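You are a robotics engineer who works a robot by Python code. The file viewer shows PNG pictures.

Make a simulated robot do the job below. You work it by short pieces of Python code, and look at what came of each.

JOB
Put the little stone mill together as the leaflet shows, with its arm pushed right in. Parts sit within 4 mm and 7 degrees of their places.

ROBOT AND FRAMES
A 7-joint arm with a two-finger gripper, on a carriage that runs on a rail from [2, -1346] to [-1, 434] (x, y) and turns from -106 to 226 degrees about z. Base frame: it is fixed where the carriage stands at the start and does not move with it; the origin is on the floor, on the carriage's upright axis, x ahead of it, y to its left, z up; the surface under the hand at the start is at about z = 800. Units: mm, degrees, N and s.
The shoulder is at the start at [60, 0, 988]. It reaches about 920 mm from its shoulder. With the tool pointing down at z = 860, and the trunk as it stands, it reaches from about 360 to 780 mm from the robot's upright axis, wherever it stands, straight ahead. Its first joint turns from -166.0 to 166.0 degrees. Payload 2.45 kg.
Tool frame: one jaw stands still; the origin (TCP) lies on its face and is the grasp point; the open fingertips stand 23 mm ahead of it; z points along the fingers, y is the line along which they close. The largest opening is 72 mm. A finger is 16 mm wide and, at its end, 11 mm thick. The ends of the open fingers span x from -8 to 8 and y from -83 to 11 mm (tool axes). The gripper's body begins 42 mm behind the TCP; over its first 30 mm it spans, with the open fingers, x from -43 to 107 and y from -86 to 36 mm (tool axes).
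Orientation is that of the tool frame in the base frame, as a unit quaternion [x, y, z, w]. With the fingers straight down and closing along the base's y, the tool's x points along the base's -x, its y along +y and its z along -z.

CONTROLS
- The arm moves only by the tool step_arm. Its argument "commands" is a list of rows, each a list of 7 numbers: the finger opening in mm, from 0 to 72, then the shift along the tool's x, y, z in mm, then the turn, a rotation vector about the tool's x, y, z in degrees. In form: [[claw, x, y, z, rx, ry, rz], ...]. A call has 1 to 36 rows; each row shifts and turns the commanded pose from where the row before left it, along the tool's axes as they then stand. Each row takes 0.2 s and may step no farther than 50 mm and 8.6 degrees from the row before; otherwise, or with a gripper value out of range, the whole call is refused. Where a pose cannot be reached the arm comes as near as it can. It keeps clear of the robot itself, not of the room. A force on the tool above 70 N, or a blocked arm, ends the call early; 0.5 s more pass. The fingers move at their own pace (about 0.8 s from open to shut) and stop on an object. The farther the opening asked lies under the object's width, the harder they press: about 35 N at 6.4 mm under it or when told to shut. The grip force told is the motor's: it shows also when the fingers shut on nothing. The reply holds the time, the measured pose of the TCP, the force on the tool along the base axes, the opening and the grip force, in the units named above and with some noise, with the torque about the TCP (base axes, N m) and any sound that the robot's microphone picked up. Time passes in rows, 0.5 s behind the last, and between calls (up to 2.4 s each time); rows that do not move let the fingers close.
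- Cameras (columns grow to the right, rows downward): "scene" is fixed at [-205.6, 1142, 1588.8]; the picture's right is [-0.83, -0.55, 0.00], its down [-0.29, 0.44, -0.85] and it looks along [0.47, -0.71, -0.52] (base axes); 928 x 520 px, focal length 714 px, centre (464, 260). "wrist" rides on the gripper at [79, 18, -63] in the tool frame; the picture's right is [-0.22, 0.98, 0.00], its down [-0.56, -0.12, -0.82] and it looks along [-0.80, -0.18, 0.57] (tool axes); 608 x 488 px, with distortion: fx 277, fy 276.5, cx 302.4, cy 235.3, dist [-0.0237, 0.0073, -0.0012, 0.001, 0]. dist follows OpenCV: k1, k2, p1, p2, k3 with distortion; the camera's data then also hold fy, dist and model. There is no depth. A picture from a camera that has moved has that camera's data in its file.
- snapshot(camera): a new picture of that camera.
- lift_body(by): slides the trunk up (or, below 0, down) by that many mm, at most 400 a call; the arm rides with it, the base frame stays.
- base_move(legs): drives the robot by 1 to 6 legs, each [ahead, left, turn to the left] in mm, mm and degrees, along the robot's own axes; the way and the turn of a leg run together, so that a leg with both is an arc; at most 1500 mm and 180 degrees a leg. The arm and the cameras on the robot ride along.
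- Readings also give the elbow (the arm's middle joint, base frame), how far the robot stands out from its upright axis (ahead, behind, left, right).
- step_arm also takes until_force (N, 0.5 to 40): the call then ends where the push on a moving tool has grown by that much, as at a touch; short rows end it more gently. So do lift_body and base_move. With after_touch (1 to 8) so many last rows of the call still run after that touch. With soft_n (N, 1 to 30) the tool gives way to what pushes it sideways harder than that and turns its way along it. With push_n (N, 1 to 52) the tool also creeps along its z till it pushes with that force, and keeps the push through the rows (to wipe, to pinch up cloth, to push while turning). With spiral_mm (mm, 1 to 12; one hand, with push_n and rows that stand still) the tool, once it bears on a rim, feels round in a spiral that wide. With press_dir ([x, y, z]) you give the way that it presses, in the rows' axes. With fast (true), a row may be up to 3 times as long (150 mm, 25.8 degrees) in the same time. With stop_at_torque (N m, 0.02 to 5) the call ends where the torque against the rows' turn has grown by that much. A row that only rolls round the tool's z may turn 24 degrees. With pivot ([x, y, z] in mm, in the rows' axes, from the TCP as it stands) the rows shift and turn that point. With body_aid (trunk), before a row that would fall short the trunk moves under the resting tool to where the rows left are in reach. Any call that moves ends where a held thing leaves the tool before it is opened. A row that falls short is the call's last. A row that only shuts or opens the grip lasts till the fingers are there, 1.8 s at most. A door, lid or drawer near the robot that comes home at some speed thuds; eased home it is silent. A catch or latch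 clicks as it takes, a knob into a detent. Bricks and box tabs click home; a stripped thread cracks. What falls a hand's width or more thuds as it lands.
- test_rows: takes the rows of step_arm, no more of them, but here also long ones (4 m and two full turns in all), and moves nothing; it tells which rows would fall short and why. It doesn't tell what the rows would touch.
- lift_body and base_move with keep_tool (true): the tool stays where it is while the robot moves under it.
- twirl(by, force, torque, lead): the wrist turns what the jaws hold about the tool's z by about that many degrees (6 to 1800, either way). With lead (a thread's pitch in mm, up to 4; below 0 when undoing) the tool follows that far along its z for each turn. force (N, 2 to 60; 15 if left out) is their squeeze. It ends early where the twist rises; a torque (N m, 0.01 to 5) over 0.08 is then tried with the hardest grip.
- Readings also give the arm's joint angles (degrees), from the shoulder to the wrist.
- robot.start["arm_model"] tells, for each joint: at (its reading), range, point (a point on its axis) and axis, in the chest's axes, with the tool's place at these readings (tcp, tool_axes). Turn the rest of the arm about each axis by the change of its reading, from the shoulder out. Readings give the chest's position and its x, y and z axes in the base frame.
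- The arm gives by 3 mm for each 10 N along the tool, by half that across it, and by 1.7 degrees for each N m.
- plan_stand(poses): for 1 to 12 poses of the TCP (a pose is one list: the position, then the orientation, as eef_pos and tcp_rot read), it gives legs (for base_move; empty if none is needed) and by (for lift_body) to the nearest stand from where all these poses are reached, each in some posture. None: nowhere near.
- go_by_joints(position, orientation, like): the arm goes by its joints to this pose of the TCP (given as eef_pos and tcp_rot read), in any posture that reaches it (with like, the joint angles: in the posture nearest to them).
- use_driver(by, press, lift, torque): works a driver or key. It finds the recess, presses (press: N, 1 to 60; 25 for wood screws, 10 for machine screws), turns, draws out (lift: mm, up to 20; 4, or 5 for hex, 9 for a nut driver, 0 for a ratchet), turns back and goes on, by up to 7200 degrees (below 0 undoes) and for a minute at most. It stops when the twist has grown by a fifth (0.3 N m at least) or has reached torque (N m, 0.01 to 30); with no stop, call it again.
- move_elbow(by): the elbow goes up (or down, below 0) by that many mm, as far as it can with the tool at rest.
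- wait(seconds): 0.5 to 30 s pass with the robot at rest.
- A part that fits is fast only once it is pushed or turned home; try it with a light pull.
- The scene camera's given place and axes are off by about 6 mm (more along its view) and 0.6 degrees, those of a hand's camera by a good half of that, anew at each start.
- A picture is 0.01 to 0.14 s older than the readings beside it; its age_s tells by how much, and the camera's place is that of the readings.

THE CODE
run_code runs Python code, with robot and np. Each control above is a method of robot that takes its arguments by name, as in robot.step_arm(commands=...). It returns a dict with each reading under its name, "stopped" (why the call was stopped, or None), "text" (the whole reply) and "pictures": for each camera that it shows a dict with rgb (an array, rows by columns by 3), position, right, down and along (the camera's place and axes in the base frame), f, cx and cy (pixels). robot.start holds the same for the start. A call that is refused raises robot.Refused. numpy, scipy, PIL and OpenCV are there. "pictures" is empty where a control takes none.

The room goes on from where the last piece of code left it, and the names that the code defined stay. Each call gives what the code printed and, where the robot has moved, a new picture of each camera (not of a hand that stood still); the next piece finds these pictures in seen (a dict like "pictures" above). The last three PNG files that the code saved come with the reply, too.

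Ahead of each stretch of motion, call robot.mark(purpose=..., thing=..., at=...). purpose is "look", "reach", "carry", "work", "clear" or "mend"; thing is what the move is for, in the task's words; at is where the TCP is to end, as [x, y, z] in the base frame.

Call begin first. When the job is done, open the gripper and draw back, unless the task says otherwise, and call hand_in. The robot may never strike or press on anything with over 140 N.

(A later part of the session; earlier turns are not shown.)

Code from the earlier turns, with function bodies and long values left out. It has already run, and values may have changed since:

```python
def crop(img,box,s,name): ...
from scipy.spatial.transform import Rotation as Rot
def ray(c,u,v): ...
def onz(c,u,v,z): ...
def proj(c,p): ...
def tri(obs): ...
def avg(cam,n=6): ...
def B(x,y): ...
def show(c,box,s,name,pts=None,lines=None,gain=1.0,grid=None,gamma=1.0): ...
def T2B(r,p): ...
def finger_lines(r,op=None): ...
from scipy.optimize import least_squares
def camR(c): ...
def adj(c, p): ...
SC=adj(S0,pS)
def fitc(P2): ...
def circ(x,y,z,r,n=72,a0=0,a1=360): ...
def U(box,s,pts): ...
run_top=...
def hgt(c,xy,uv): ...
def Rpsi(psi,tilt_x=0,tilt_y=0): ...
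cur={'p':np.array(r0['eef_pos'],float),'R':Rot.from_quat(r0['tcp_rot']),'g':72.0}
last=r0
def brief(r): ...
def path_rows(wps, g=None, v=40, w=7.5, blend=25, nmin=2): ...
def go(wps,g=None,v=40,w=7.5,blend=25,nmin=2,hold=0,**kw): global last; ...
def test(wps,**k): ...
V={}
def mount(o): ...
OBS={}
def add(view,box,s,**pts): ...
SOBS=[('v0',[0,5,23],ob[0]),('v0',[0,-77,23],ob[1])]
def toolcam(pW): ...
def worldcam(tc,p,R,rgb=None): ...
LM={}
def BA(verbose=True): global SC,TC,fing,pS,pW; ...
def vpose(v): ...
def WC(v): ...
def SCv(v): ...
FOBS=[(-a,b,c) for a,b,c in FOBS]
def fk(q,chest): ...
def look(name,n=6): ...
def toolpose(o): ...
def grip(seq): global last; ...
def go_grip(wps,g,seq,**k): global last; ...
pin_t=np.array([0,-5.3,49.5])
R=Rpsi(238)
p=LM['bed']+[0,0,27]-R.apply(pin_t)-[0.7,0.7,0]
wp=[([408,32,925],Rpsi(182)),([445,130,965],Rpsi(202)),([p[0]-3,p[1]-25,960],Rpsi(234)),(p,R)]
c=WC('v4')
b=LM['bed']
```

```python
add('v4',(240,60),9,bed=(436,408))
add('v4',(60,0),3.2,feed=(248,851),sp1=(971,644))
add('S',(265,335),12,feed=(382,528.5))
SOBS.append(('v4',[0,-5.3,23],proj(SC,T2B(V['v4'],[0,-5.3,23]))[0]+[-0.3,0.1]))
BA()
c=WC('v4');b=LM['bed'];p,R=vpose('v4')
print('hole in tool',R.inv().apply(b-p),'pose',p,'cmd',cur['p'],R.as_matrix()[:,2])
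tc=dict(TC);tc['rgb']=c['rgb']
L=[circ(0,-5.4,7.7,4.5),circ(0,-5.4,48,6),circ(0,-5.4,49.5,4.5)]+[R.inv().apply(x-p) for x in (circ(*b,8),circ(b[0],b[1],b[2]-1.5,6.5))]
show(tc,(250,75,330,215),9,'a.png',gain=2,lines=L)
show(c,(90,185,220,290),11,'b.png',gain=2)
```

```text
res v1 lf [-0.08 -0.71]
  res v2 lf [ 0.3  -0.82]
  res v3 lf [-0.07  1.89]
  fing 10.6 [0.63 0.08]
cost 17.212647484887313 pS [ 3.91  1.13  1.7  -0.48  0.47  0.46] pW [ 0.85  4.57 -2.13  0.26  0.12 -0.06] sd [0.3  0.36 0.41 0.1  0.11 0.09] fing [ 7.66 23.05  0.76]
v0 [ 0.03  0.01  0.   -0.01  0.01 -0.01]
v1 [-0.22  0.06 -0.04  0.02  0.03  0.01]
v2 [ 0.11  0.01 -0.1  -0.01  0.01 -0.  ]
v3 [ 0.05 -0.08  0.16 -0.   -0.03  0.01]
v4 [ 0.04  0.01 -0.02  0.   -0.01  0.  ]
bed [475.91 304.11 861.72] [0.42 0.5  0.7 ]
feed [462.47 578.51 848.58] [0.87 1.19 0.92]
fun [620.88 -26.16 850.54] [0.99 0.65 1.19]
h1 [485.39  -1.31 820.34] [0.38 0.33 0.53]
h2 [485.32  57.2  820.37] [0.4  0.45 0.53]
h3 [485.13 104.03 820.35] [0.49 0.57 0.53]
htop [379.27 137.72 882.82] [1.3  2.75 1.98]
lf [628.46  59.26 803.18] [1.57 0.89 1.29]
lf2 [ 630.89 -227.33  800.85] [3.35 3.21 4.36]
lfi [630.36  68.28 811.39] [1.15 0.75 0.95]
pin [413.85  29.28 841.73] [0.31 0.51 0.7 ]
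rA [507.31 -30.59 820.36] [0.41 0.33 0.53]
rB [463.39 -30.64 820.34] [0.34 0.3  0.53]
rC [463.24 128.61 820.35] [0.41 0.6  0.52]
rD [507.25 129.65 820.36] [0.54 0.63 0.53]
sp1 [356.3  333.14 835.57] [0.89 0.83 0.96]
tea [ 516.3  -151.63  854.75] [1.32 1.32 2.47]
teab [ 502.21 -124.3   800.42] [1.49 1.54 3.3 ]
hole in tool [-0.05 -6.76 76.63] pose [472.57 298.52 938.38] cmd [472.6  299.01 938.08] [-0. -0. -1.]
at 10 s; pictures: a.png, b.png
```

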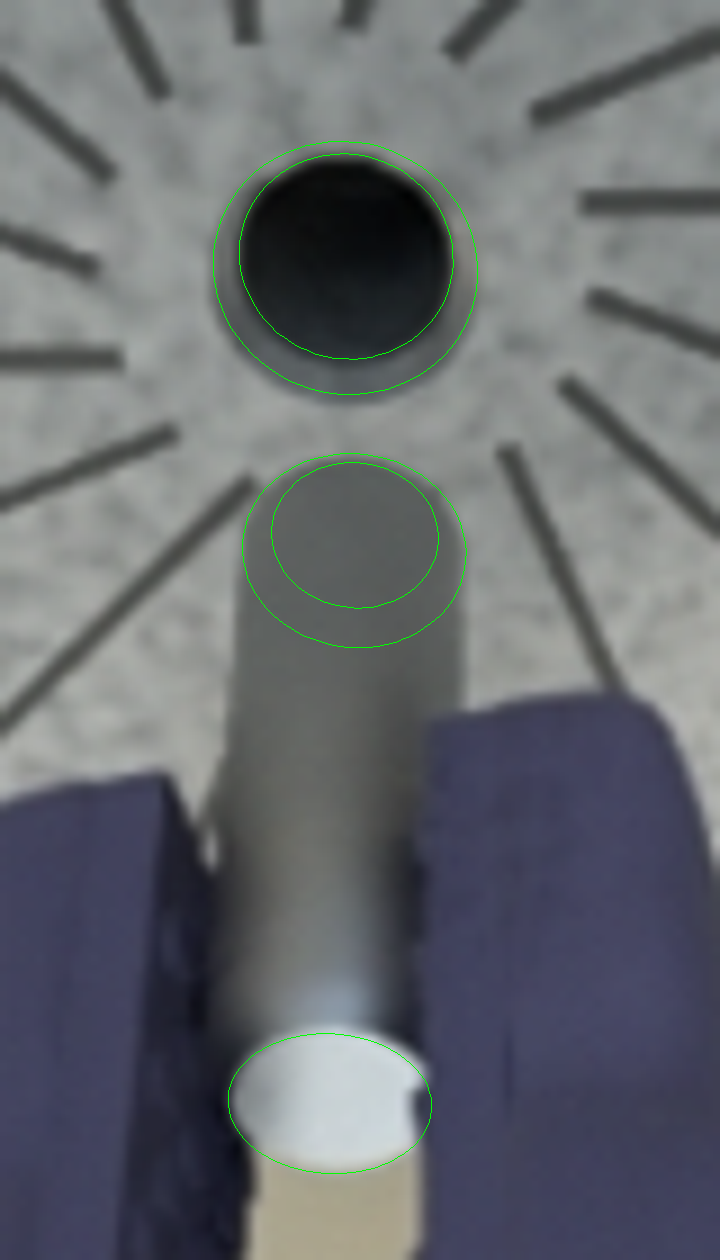

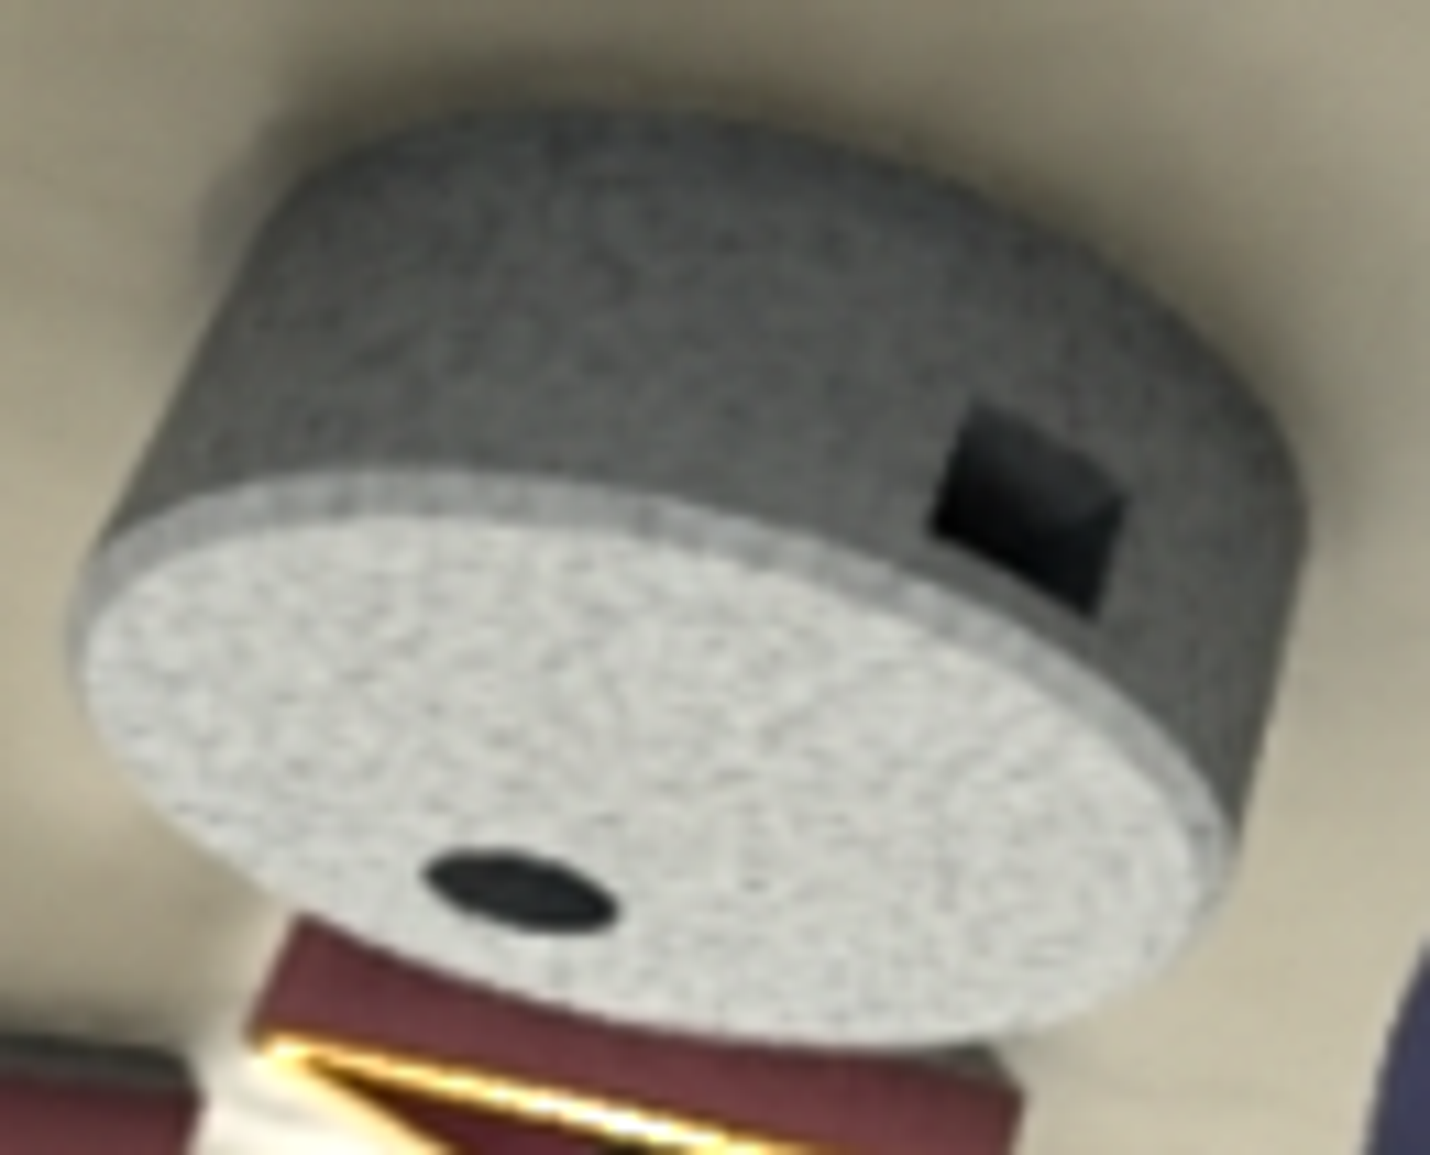

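```python
OBS[('v4','bed')]+= [0,0.8]
for k in list(OBS):
    if k[1]=='lf': del OBS[k]
add('v4',(90,185),11,feed=(522,891))
robot.mark(purpose='carry',thing='the steel pin',at=[473,300,888])
p1=cur['p']+R.apply([-0.5,-1.2,23.5])
r=go([(p1,None)],v=14)
r=go([(p1+[0,0,-28.5],None)],v=3,until_force=6)
o=look('v5');c=WC('v5')
show(c,(220,90,360,260),7,'a.png',gain=2.5)
show(SCv('v5'),(350,220,450,320),10,'b.png',gain=1.5)
```

```text
t 11.6 pos [472.9, 301.4, 914.9] psi 238.1 z [0.002, 0.001, -1.0] F [0.5, -0.8, 0.1] M [-0.03, 0.01, 0.02] op 10.6 ff 23.2 stop None
    joint angles: [-13.0, 38.2, 33.5, 102.3, -42.5, 55.7, -103.0]
    joints allow a turn about the tool's z of: [360.0, -80.0]
t 14.5 pos [473.3, 301.0, 891.1] psi 238.1 z [0.002, 0.001, -1.0] F [0.4, 0.1, 0.3] M [-0.02, 0.02, -0.04] op 10.6 ff 23.2 stop stopped in row 12: the force on the tool changed by as much as was asked; the commanded pose now lies on the row's line, as far along as the tool got
    joint angles: [-13.8, 40.3, 32.3, 103.2, -43.3, 52.4, -100.6]
    joints allow a turn about the tool's z of: [360.0, -80.0]
    stopped in row 12: the force on the tool changed by as much as was asked; the commanded pose now lies on the row's line, as far along as the tool got
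at 14 s; pictures: scene, wrist, a.png, b.png
```

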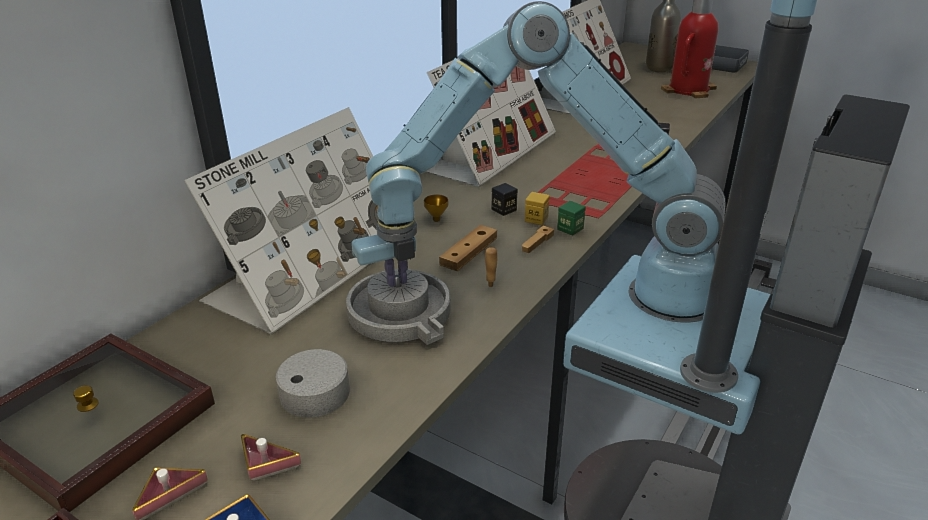

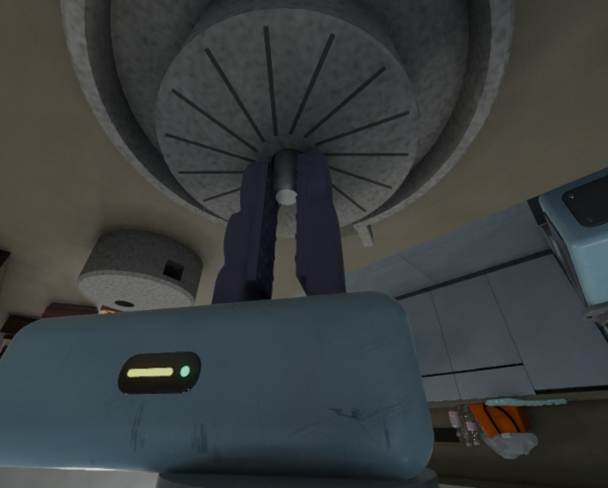

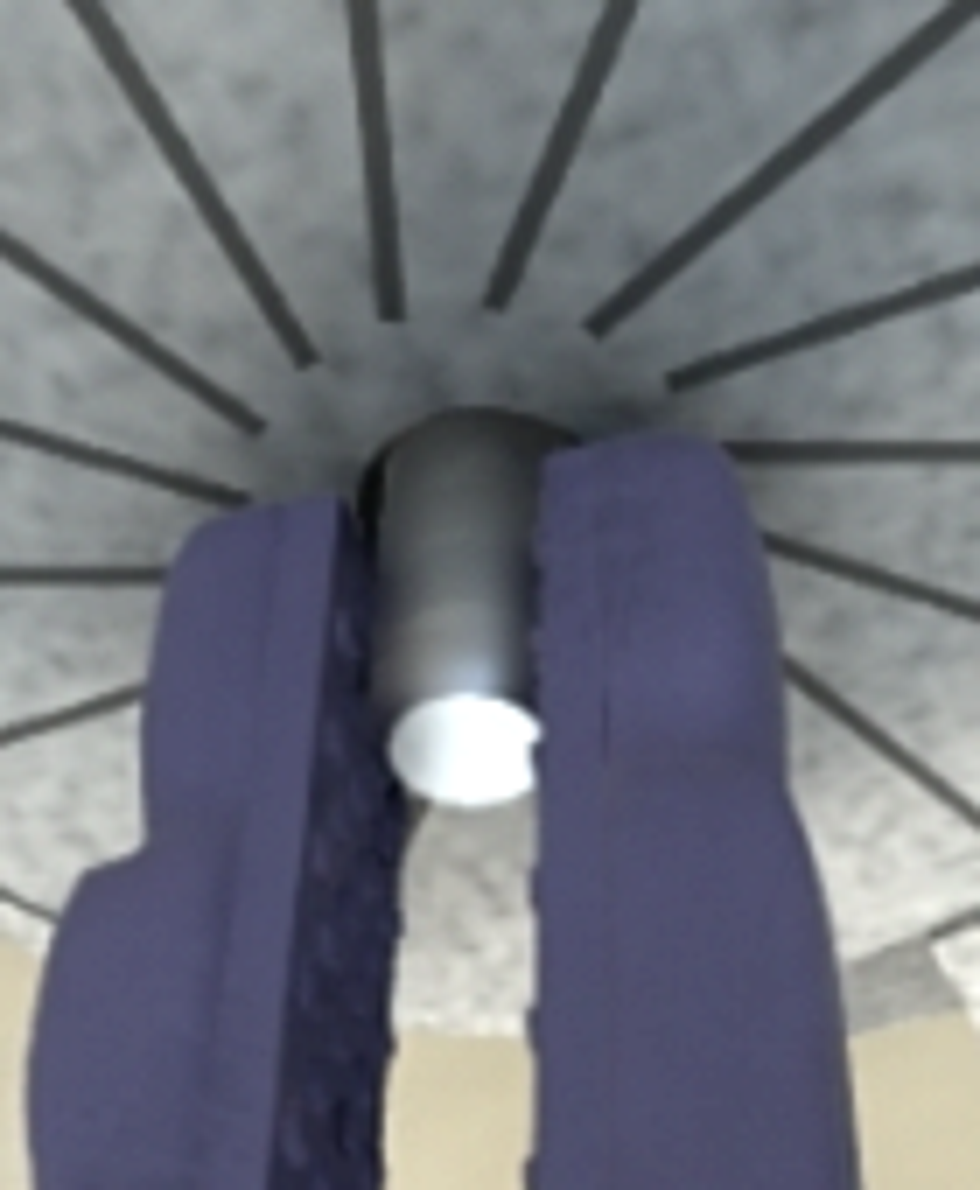

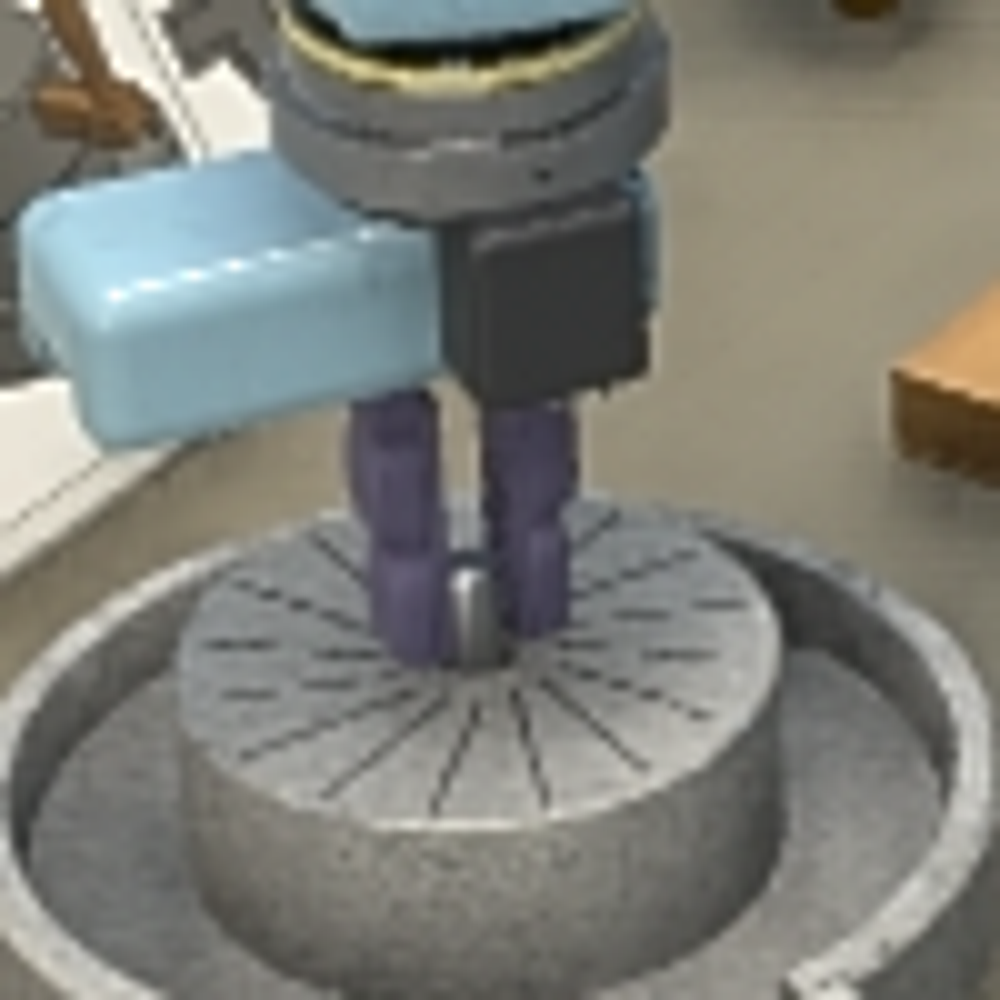

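```python
from scipy.ndimage import map_coordinates, gaussian_filter
def gray(c,s=0.0,lin=False):
    g=c['rgb'].astype(float)
    if lin: g=255*(g/255)**2.2
    g=g.mean(2);return gaussian_filter(g,s) if s else g
def edges(c,P3,w=3,sign=0,s=0.0,g=None,thr=3):
    # refine projected curve points along their normals
    g=gray(c,s) if g is None else g;q=proj(c,P3);t=np.gradient(q,axis=0);t/=np.linalg.norm(t,axis=1)[:,None];n=np.c_[t[:,1],-t[:,0]]
    if np.mean(((q-q.mean(0))*n).sum(1))<0:n=-n
    ds=np.arange(-w,w+.01,.1);out=[]
    for a,b in zip(q,n):
        if not(w+1<a[0]<g.shape[1]-w-2 and w+1<a[1]<g.shape[0]-w-2):continue
        pr=map_coordinates(g,[a[1]+ds*b[1],a[0]+ds*b[0]],order=3,prefilter=False);d=np.gradient(pr,.1);d=np.abs(d) if sign==0 else d*sign
        i=np.argmax(d)
        if d[i]>thr and 0<i<len(ds)-1:out.append(a+ds[i]*b)
    return np.array(out)
def rfit(P2):
    P2=np.array(P2)[:,:2];s=least_squares(lambda x:np.linalg.norm(P2-x[:2],axis=1)-x[2],fitc(P2)[:3],loss='cauchy',f_scale=.2);return np.r_[s.x,np.median(np.abs(s.fun)),len(P2)]
BA(False);f=LM['feed'];print(f,LM['bed'])
for nm,c in(('S',SC),('v4',WC('v4')),('v5',WC('v5'))):
    e=edges(c,circ(*f,9.5),2.5,1);print(nm,rfit([onz(c,*q,f[2]) for q in e]))
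c=WC('v4')
top=U((90,185),11,[(88,680),(200,555),(450,516),(700,550),(950,640),(1130,770),(1198,890),(1080,1010),(850,1043),(550,1000),(300,910),(150,790)])
RC=fitc([onz(c,*q,f[2]) for q in top]);print('top',RC)
bot=U((90,185),11,[(310,180),(450,120),(600,105),(800,135),(1000,210),(1200,345),(1290,450)])
print('bot',fitc([onz(c,*q,801) for q in bot]))
print('S top',fitc([onz(SC,*p,846) for p in run_top]))
def oncyl(c,uv,cx,cy,r):
    o,d=ray(c,*uv);a=d[:2]@d[:2];e=o[:2]-[cx,cy];b=e@d[:2];t=(-b-np.sqrt(b*b-a*(e@e-r*r)))/a;p=o+t*d
    return p,np.degrees(np.arctan2(p[1]-cy,p[0]-cx))%360
for q in U((90,185),11,[(972,398),(1133,492),(1097,622),(925,528)]):print(oncyl(c,q,RC[0],RC[1],55))
print(np.degrees(np.arctan2(*(f[:2]-RC[:2])[::-1])),np.linalg.norm(f[:2]-RC[:2]))
show(WC('v5'),(70,220,210,320),10,'a.png',gain=2)
show(WC('v5'),(325,195,395,260),14,'b.png',gain=2)
show(V['v4']['wrist'],(205,140,355,310),8,'c.png',gain=3.5)
```

```text
fing 10.6 [0.63 0.1 ]
cost 14.476900941304345 pS [ 3.98  1.45  1.76 -0.46  0.47  0.46] pW [ 0.78  4.56 -2.21  0.25  0.15 -0.06] sd [0.3  0.36 0.41 0.1  0.11 0.09] fing [ 7.66 23.04  0.76]
[462.32 578.57 848.61] [475.66 304.33 861.86]
S [461.97 578.74   9.24   0.11  72.  ]
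v4 [462.05 579.12   9.24   0.07  72.  ]
v5 [461.47 580.5    9.29   0.16  72.  ]
top [457.37 551.21  52.     0.6 ]
bot [457.51 551.59  54.31   0.49]
S top [456.89 551.54  55.28   0.46]
(array([457.17, 496.21, 824.56]), np.float64(269.78812537595786))
(array([438.72, 499.47, 824.47]), np.float64(250.17651815677158))
(array([438.73, 499.47, 840.28]), np.float64(250.18852502800428))
(array([457.61, 496.21, 840.28]), np.float64(270.2511775293675))
79.74843153294675 27.799954010617697
at 14 s; pictures: a.png, b.png, c.png
```

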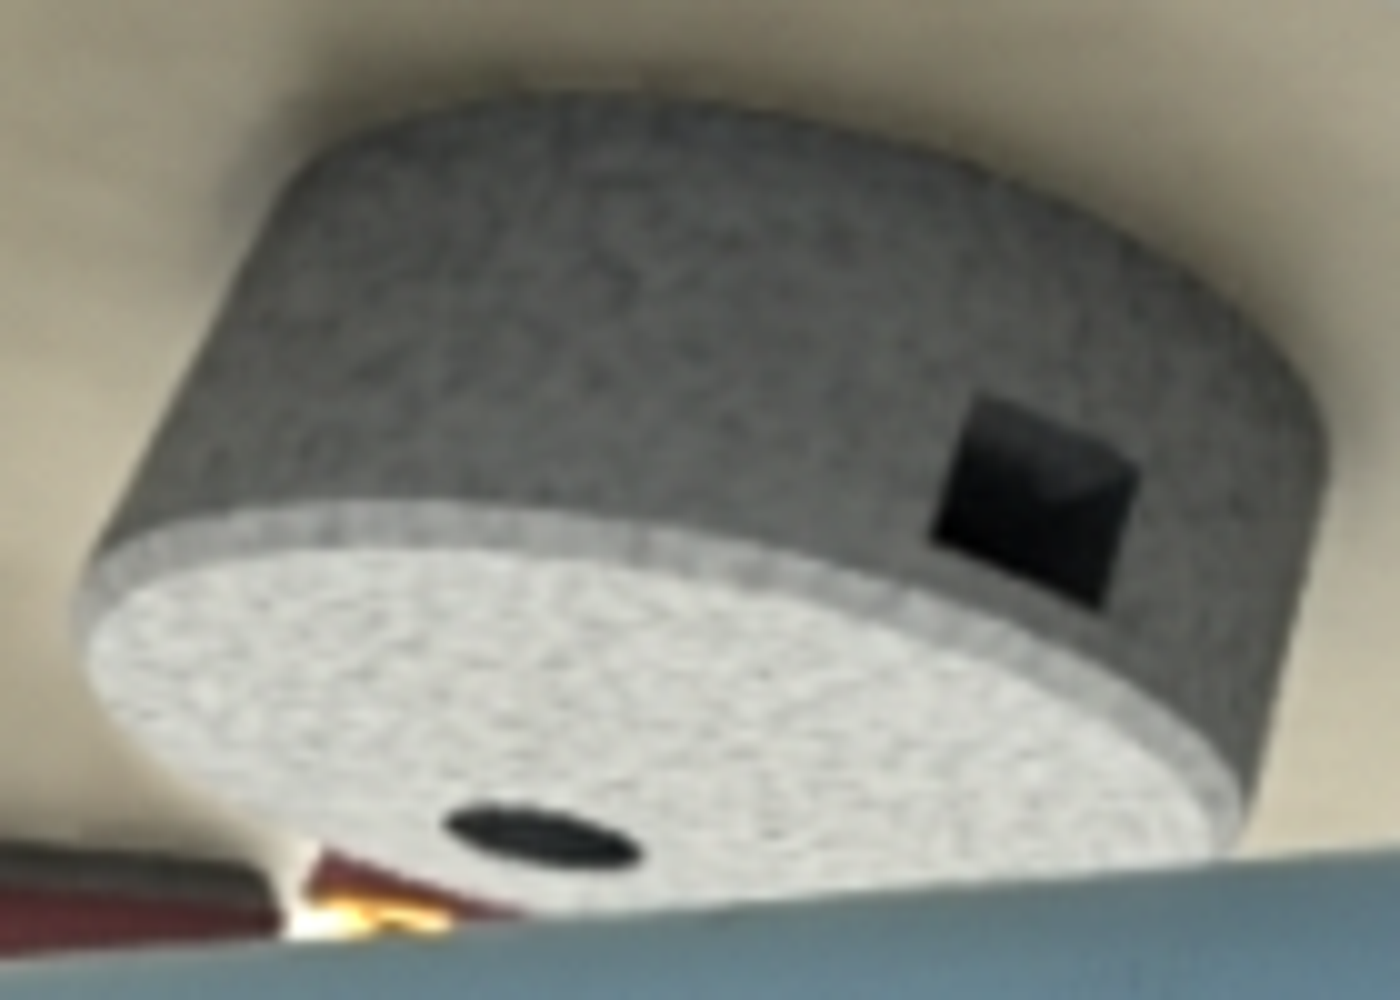

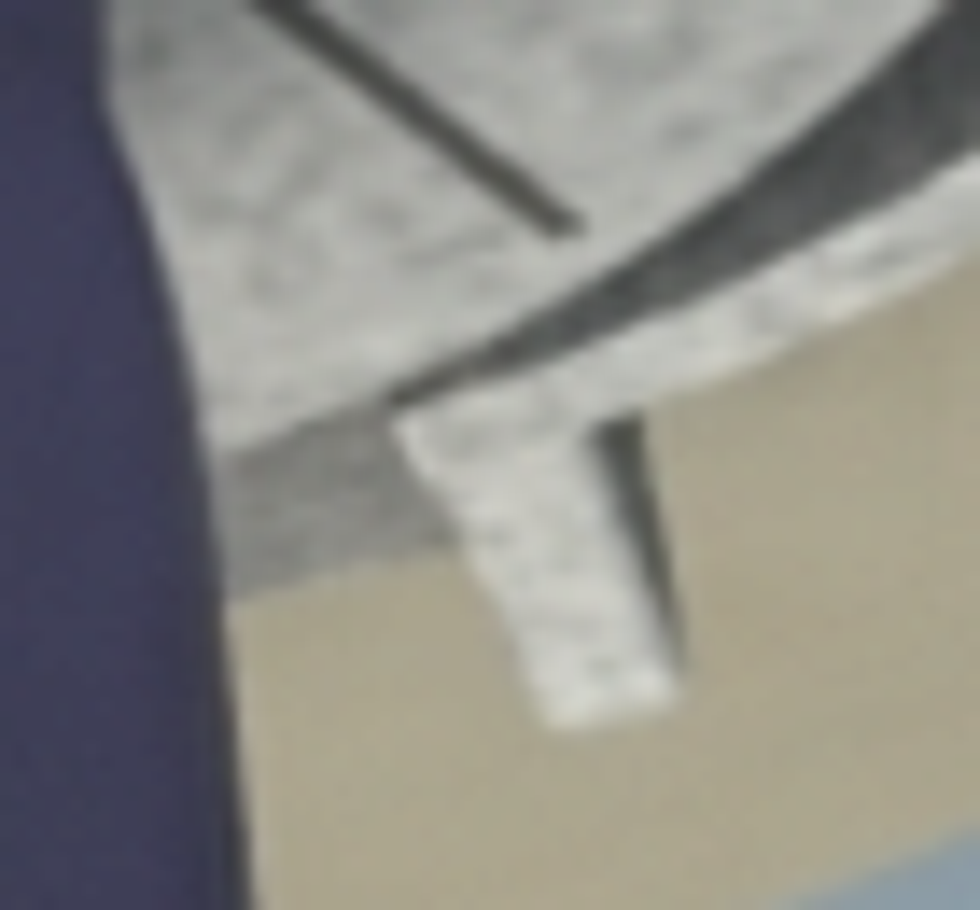

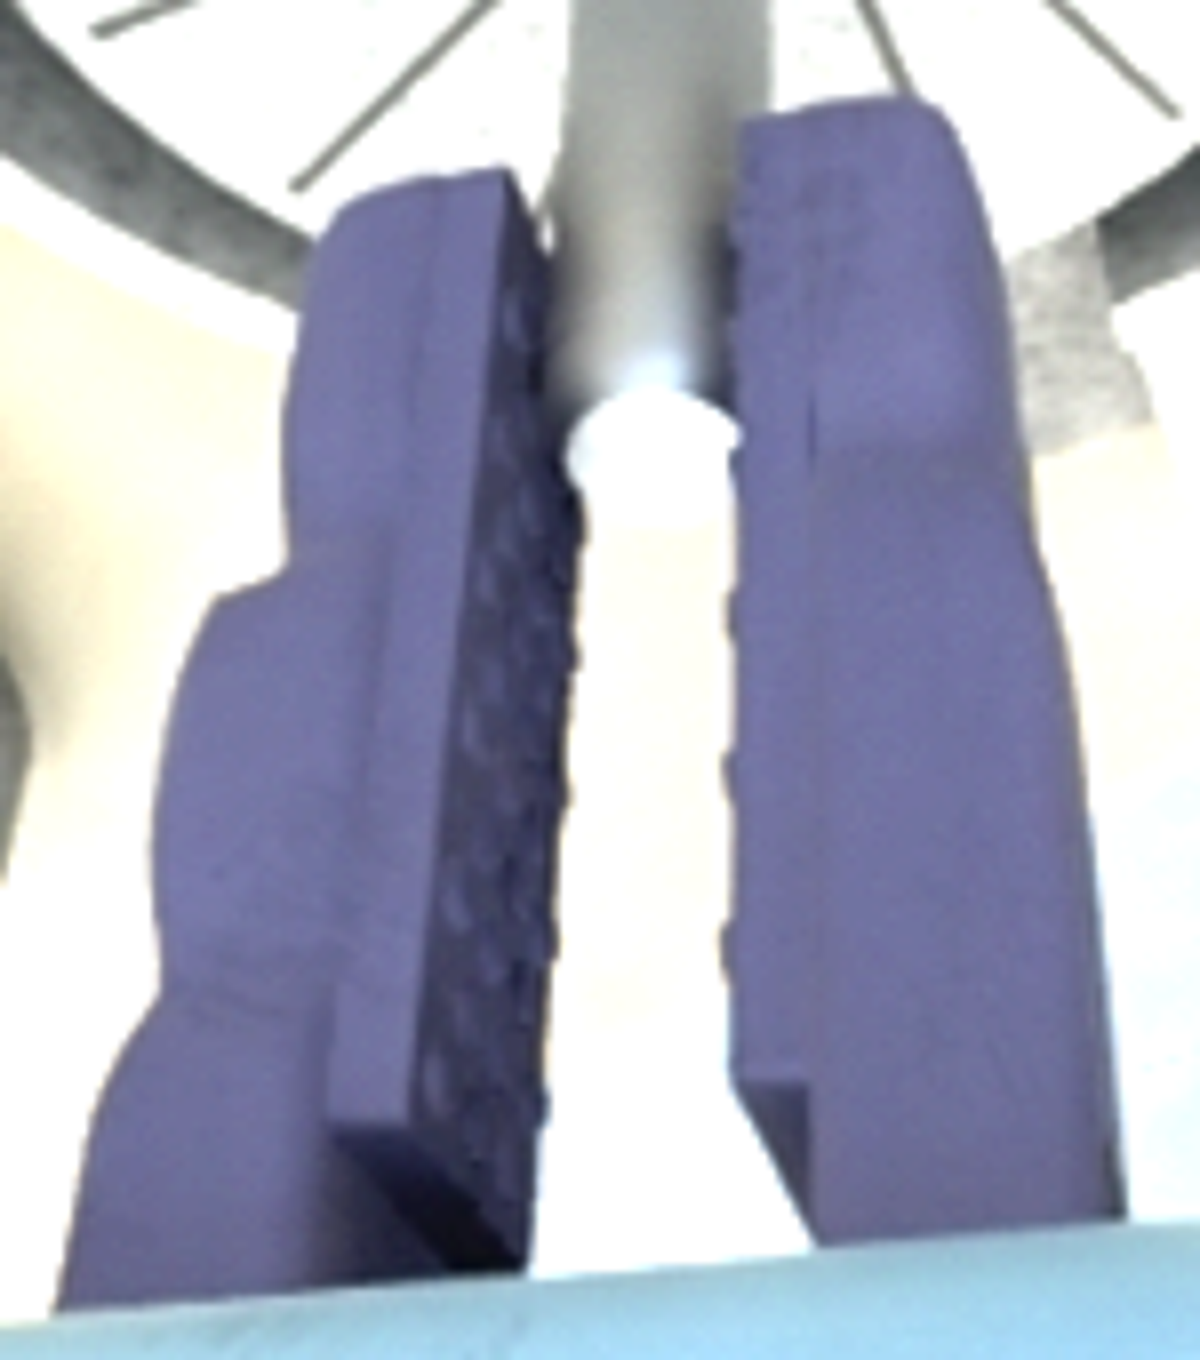

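```python
add('v5',(70,220),10,feed=(543,837));add('v5',(325,195),14,sp1=(690,708))
def release_go(g,pre,wps,**k):
    # open, ease the fixed jaw off by pre (tool axes), then leave along wps
    global last
    R=cur['R'];rows=[[g,0,0,0,0,0,0],[g]+list(map(float,pre))+[0,0,0]]
    cur['p']=cur['p']+R.apply(pre);cur['g']=g
    r2,p,R,g=path_rows(wps,**k);r=robot.step_arm(commands=rows+r2);last=r
    if r['stopped']: cur.update(p=np.array(r['eef_pos'],float),R=Rot.from_quat(r['tcp_rot']),g=g)
    else: cur.update(p=p,R=R,g=g)
    brief(r);return r
cur['p']=np.array([p1[0],p1[1],891.1]);cur['R']=Rpsi(238)
Rr=Rpsi(260);ph=np.array([462.2,578.8,848.5])-Rr.apply([0,5.6,23])
up=cur['p']+cur['R'].apply([0,2,-42])
wp=[(up,None),(ph+[0,-35,60],Rpsi(258)),(ph+[0,0,24],Rr)]
test(wp)
robot.mark(purpose='clear',thing='the steel pin',at=up.tolist())
r=robot.step_arm(commands=[[34,0,0,0,0,0,0],[34,0,2,0,0,0,0]]);cur['p']=cur['p']+cur['R'].apply([0,2,0]);cur['g']=34
robot.mark(purpose='reach',thing='the runner stone',at=(ph-[0,0,18]).tolist())
r=go(wp,blend=20)
o=look('v6');c=WC('v6');f=LM['feed']
show(c,(160,0,540,260),4,'a.png',gain=1.6,lines=[circ(*f,9.5),circ(RC[0],RC[1],f[2],52)])
show(c,(270,100,350,180),14,'b.png',gain=2)
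show(SCv('v6'),(250,230,470,430),6,'c.png',lines=finger_lines(V['v6']),gain=1.3)
```

```text
11 every row is in reach
t 18.3 pos [462.8, 585.2, 895.0] psi 260.0 z [0.002, -0.004, -1.0] F [0.2, -0.2, 0.1] M [-0.02, -0.01, -0.01] op 33.8 ff 0.0 stop None
    joint angles: [-47.2, 68.1, 29.3, 38.1, -55.9, 93.7, -132.9]
    joints allow a turn about the tool's z of: [320.0, -40.0]
at 18 s; pictures: scene, wrist, a.png, b.png, c.png
```

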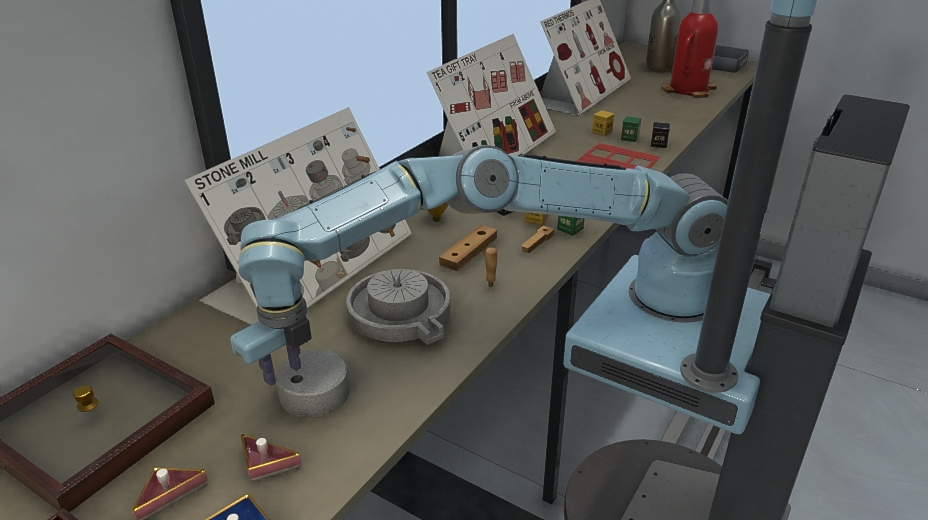

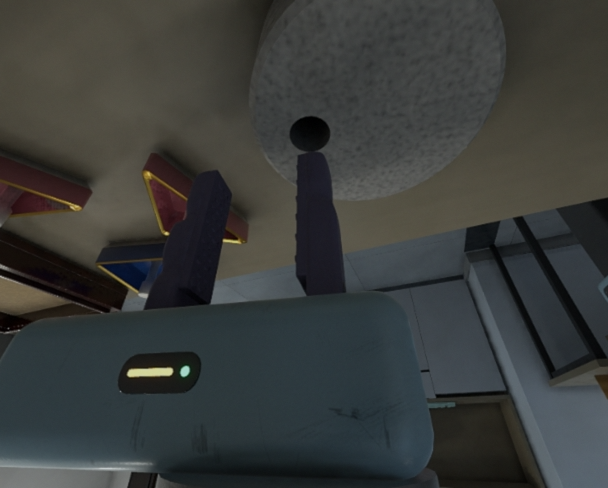

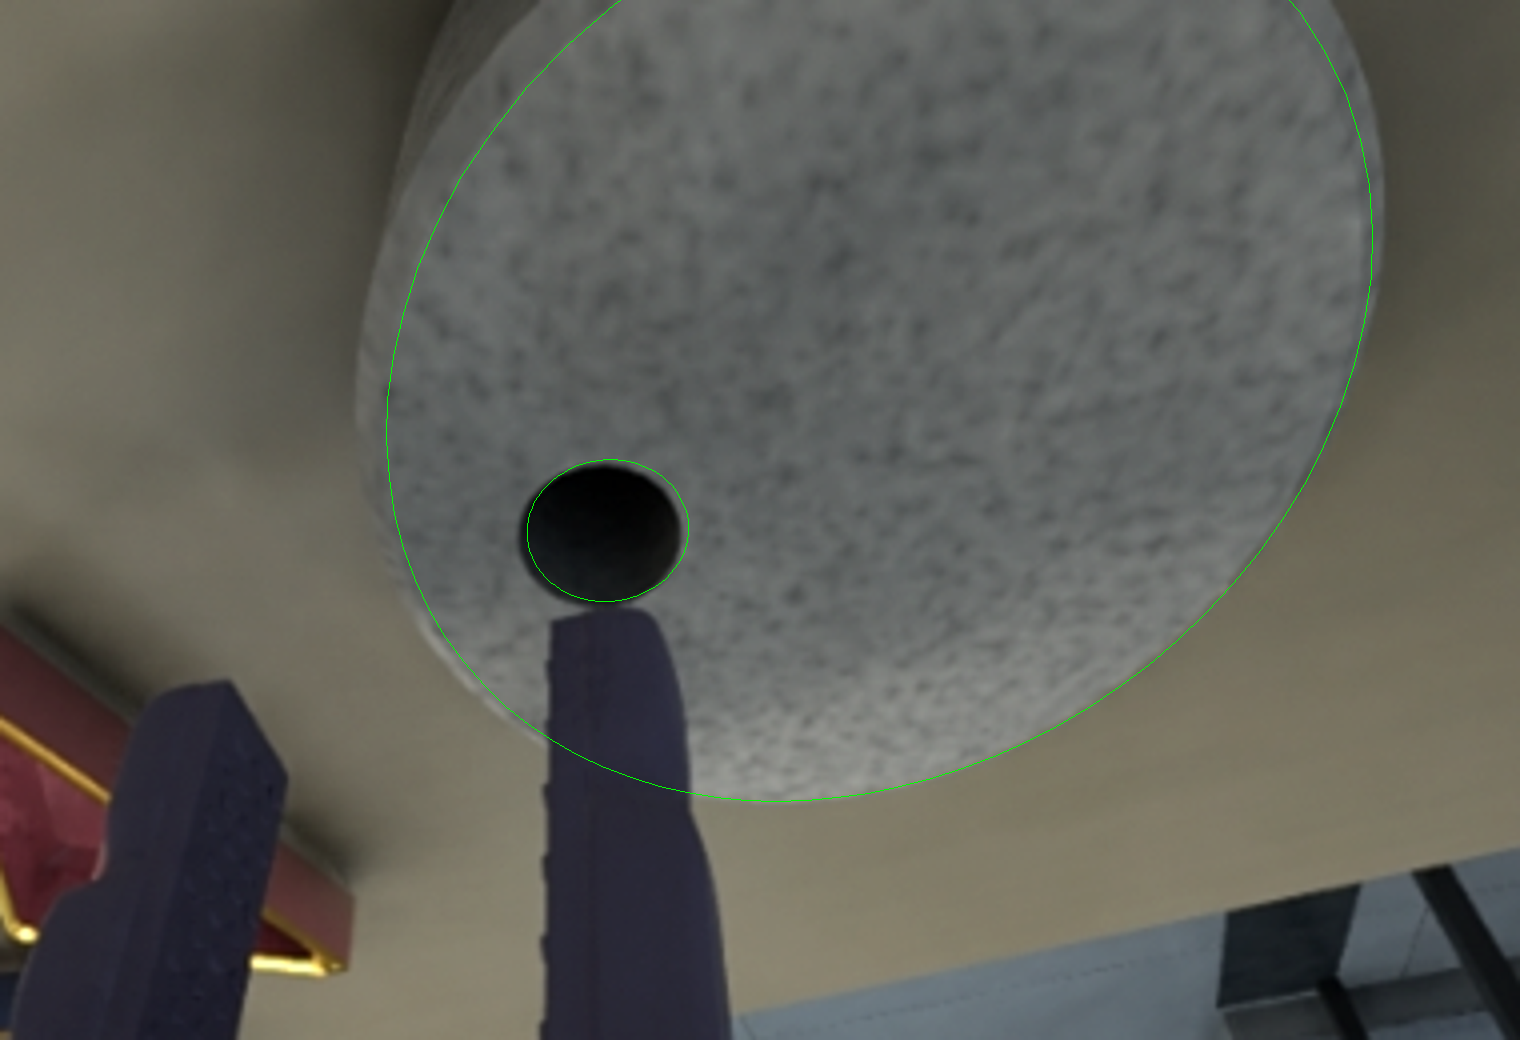

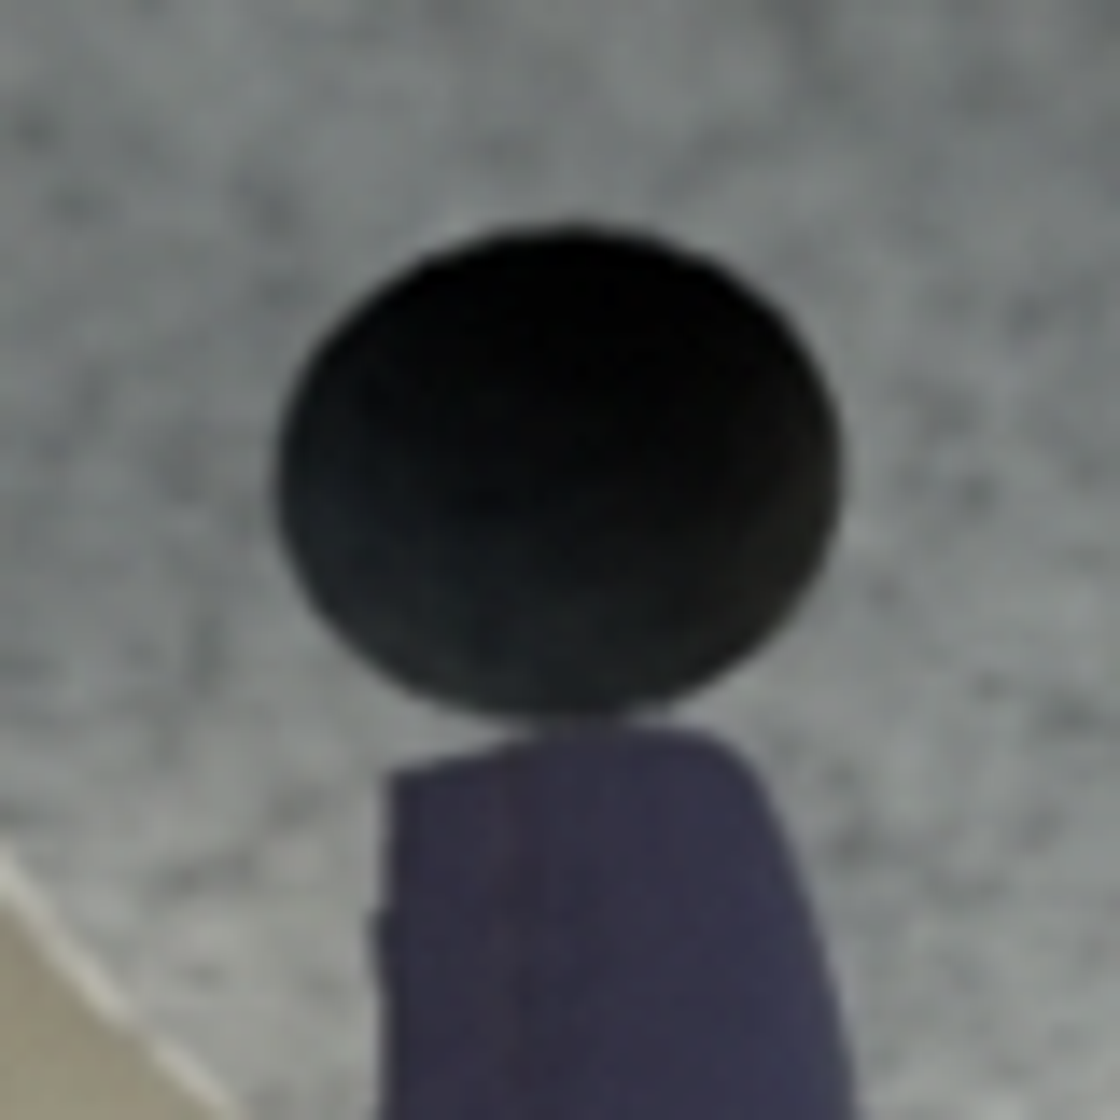

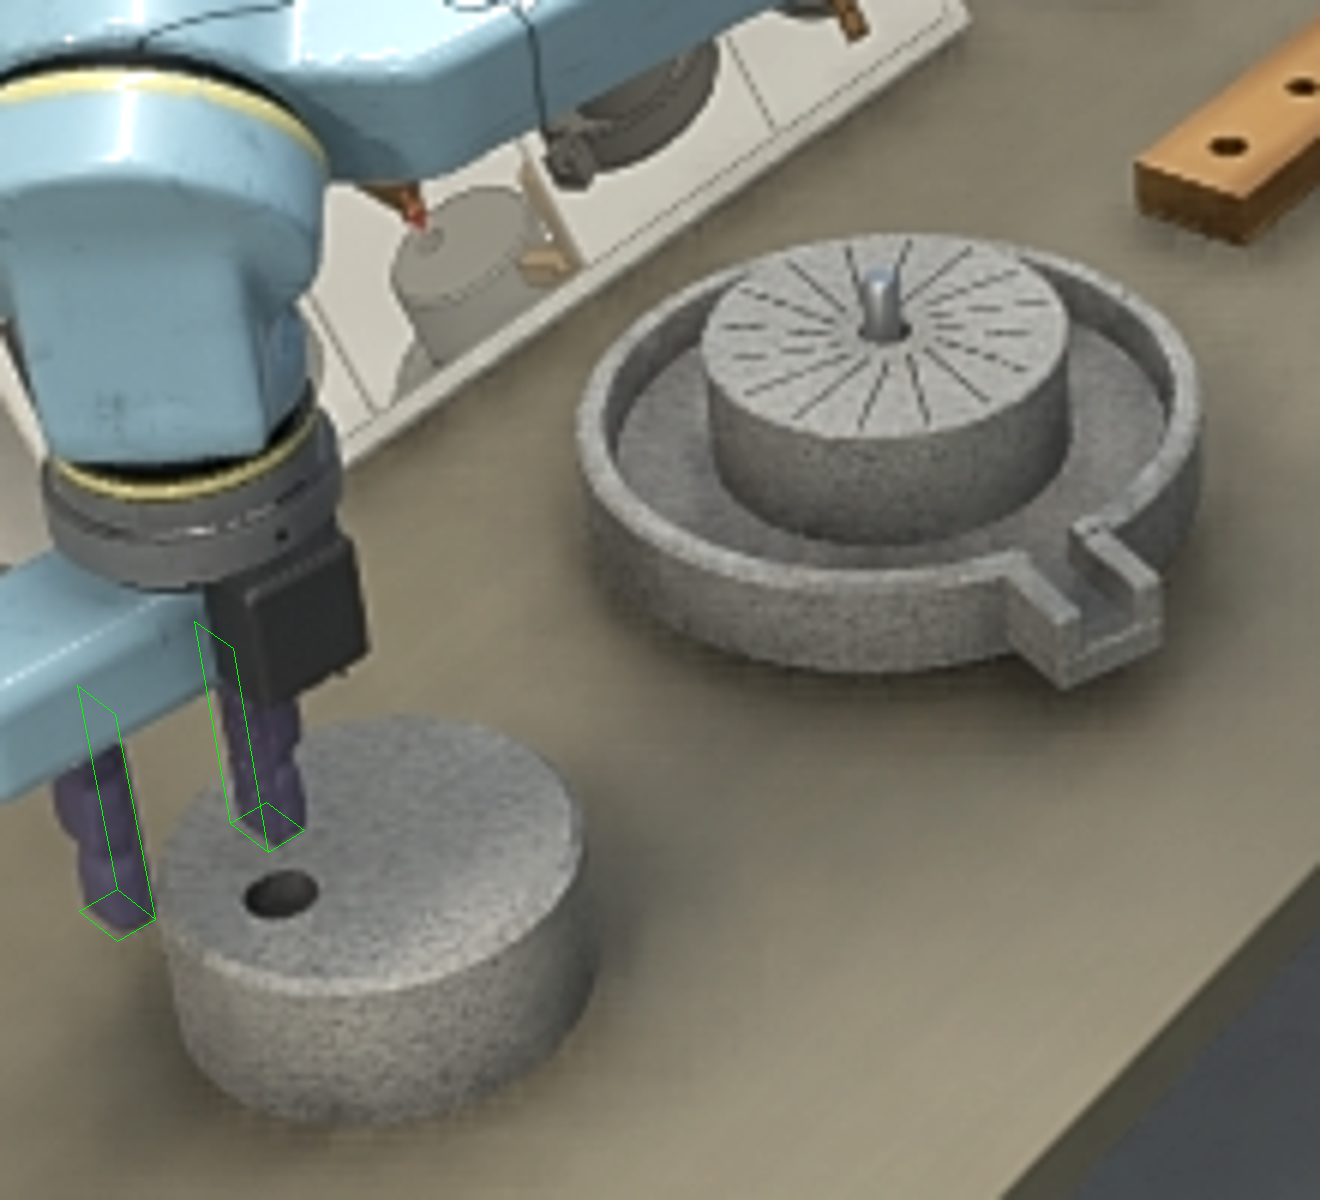

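```python
def circle_obs(c,C,r,sign=1,w=3,it=3,a0=0,a1=360,s=0):
    C=np.array(C,float)
    for i in range(it):
        e=edges(c,circ(*C,r,90,a0,a1),w,sign,s);ft=rfit([onz(c,*q,C[2]) for q in e]);C[:2]=ft[:2];r=ft[2]
    return C,ft,e
for v in('S','v4','v5','v6'):
    c=SC if v=='S' else WC(v);C,ft,e=circle_obs(c,LM['feed'],9.4);OBS[(v,'feed')]=proj(c,C)[0];print(v,ft)
for tp,d in(([0,5.5,23],[0.5,0.0]),([0,-39.5,23],[0.2,0])): SOBS.append(('v6',tp,proj(SC,T2B(V['v6'],tp))[0]+d))
BA()
c=WC('v6');p,R=vpose('v6');f=LM['feed']
C,ft,e=circle_obs(c,f,9.4);print(ft,'in tool',R.inv().apply(C-p),'pose',p,cur['p'],np.round(R.as_matrix()[:,2],4).tolist())
sil=U((160,0),4,[(1384,190),(1340,420),(1200,625),(1000,752),(780,803),(520,725),(425,640),(357,400),(1335,8)])
show(c,(230,0,520,220),5,'a.png',gain=2,lines=[circ(*C,9.5),circ(456.7,551.7,f[2],52),circ(456.7,551.7,f[2]-3,55)])
tc=dict(TC);tc['rgb']=c['rgb']
def box(x,y0,y1,z0,z1):
    P=lambda z:[[-x,y0,z],[x,y0,z],[x,y1,z],[-x,y1,z],[-x,y0,z]]
    return [np.array(P(z0)),np.array(P(z1))]+[np.array([a,b]) for a,b in zip(P(z0),P(z1))]
show(tc,(150,140,360,310),7,'b.png',gain=3,lines=box(8,3,11,23,3)+box(8,-37,-45,23,3))
```

```text
S [461.99 578.7    9.24   0.16  90.  ]
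v4 [462.06 579.1    9.24   0.06  90.  ]
v5 [461.47 580.49   9.29   0.05  90.  ]
v6 [462.   579.71   9.57   0.05  90.  ]
cost 16.113192750931223 pS [ 3.77  1.45  1.43 -0.46  0.48  0.48] pW [ 0.86  4.57 -2.33  0.23  0.13 -0.06] sd [0.27 0.33 0.37 0.08 0.09 0.08] fing [ 7.67 23.02  0.77]
v0 [-0.   -0.02  0.01 -0.01  0.02 -0.01]
v1 [-0.24  0.02  0.01  0.02  0.02  0.02]
v2 [ 0.08  0.04 -0.09 -0.    0.   -0.  ]
v3 [ 0.07 -0.01  0.13 -0.01 -0.01  0.01]
v4 [ 0.04  0.08  0.07  0.02 -0.    0.  ]
v5 [ 0.12 -0.05 -0.12 -0.01 -0.01 -0.01]
v6 [-0.08 -0.06 -0.01 -0.    0.   -0.  ]
bed [475.65 304.4  862.02] [0.35 0.42 0.58]
feed [462.04 579.51 848.9 ] [0.44 0.42 0.57]
fun [620.82 -26.07 850.75] [0.97 0.62 1.16]
h1 [485.36  -1.32 820.42] [0.37 0.31 0.48]
h2 [485.29  57.22 820.46] [0.39 0.43 0.47]
h3 [485.09 104.14 820.44] [0.47 0.55 0.47]
htop [379.13 137.87 882.92] [1.3  2.74 1.97]
lf2 [ 630.86 -227.22  801.12] [3.34 3.19 4.35]
lfi [630.39  68.37 811.47] [1.12 0.71 0.89]
pin [413.78  29.31 841.79] [0.31 0.5  0.68]
rA [507.3  -30.6  820.45] [0.4  0.31 0.48]
rB [463.35 -30.67 820.43] [0.33 0.29 0.48]
rC [463.18 128.76 820.44] [0.39 0.57 0.47]
rD [507.21 129.79 820.45] [0.51 0.6  0.47]
sp1 [356.06 333.38 836.  ] [0.8  0.63 0.77]
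tea [ 516.29 -151.6   854.89] [1.31 1.31 2.46]
teab [ 502.22 -124.27  800.53] [1.48 1.53 3.3 ]
[462.08 579.55   9.56   0.05  90.  ] in tool [ 0.1   4.75 45.9 ] pose [462.74 584.37 894.79] [463.17 584.31 895.5 ] [0.0014, -0.0027, -1.0]
at 18 s; pictures: a.png, b.png
```

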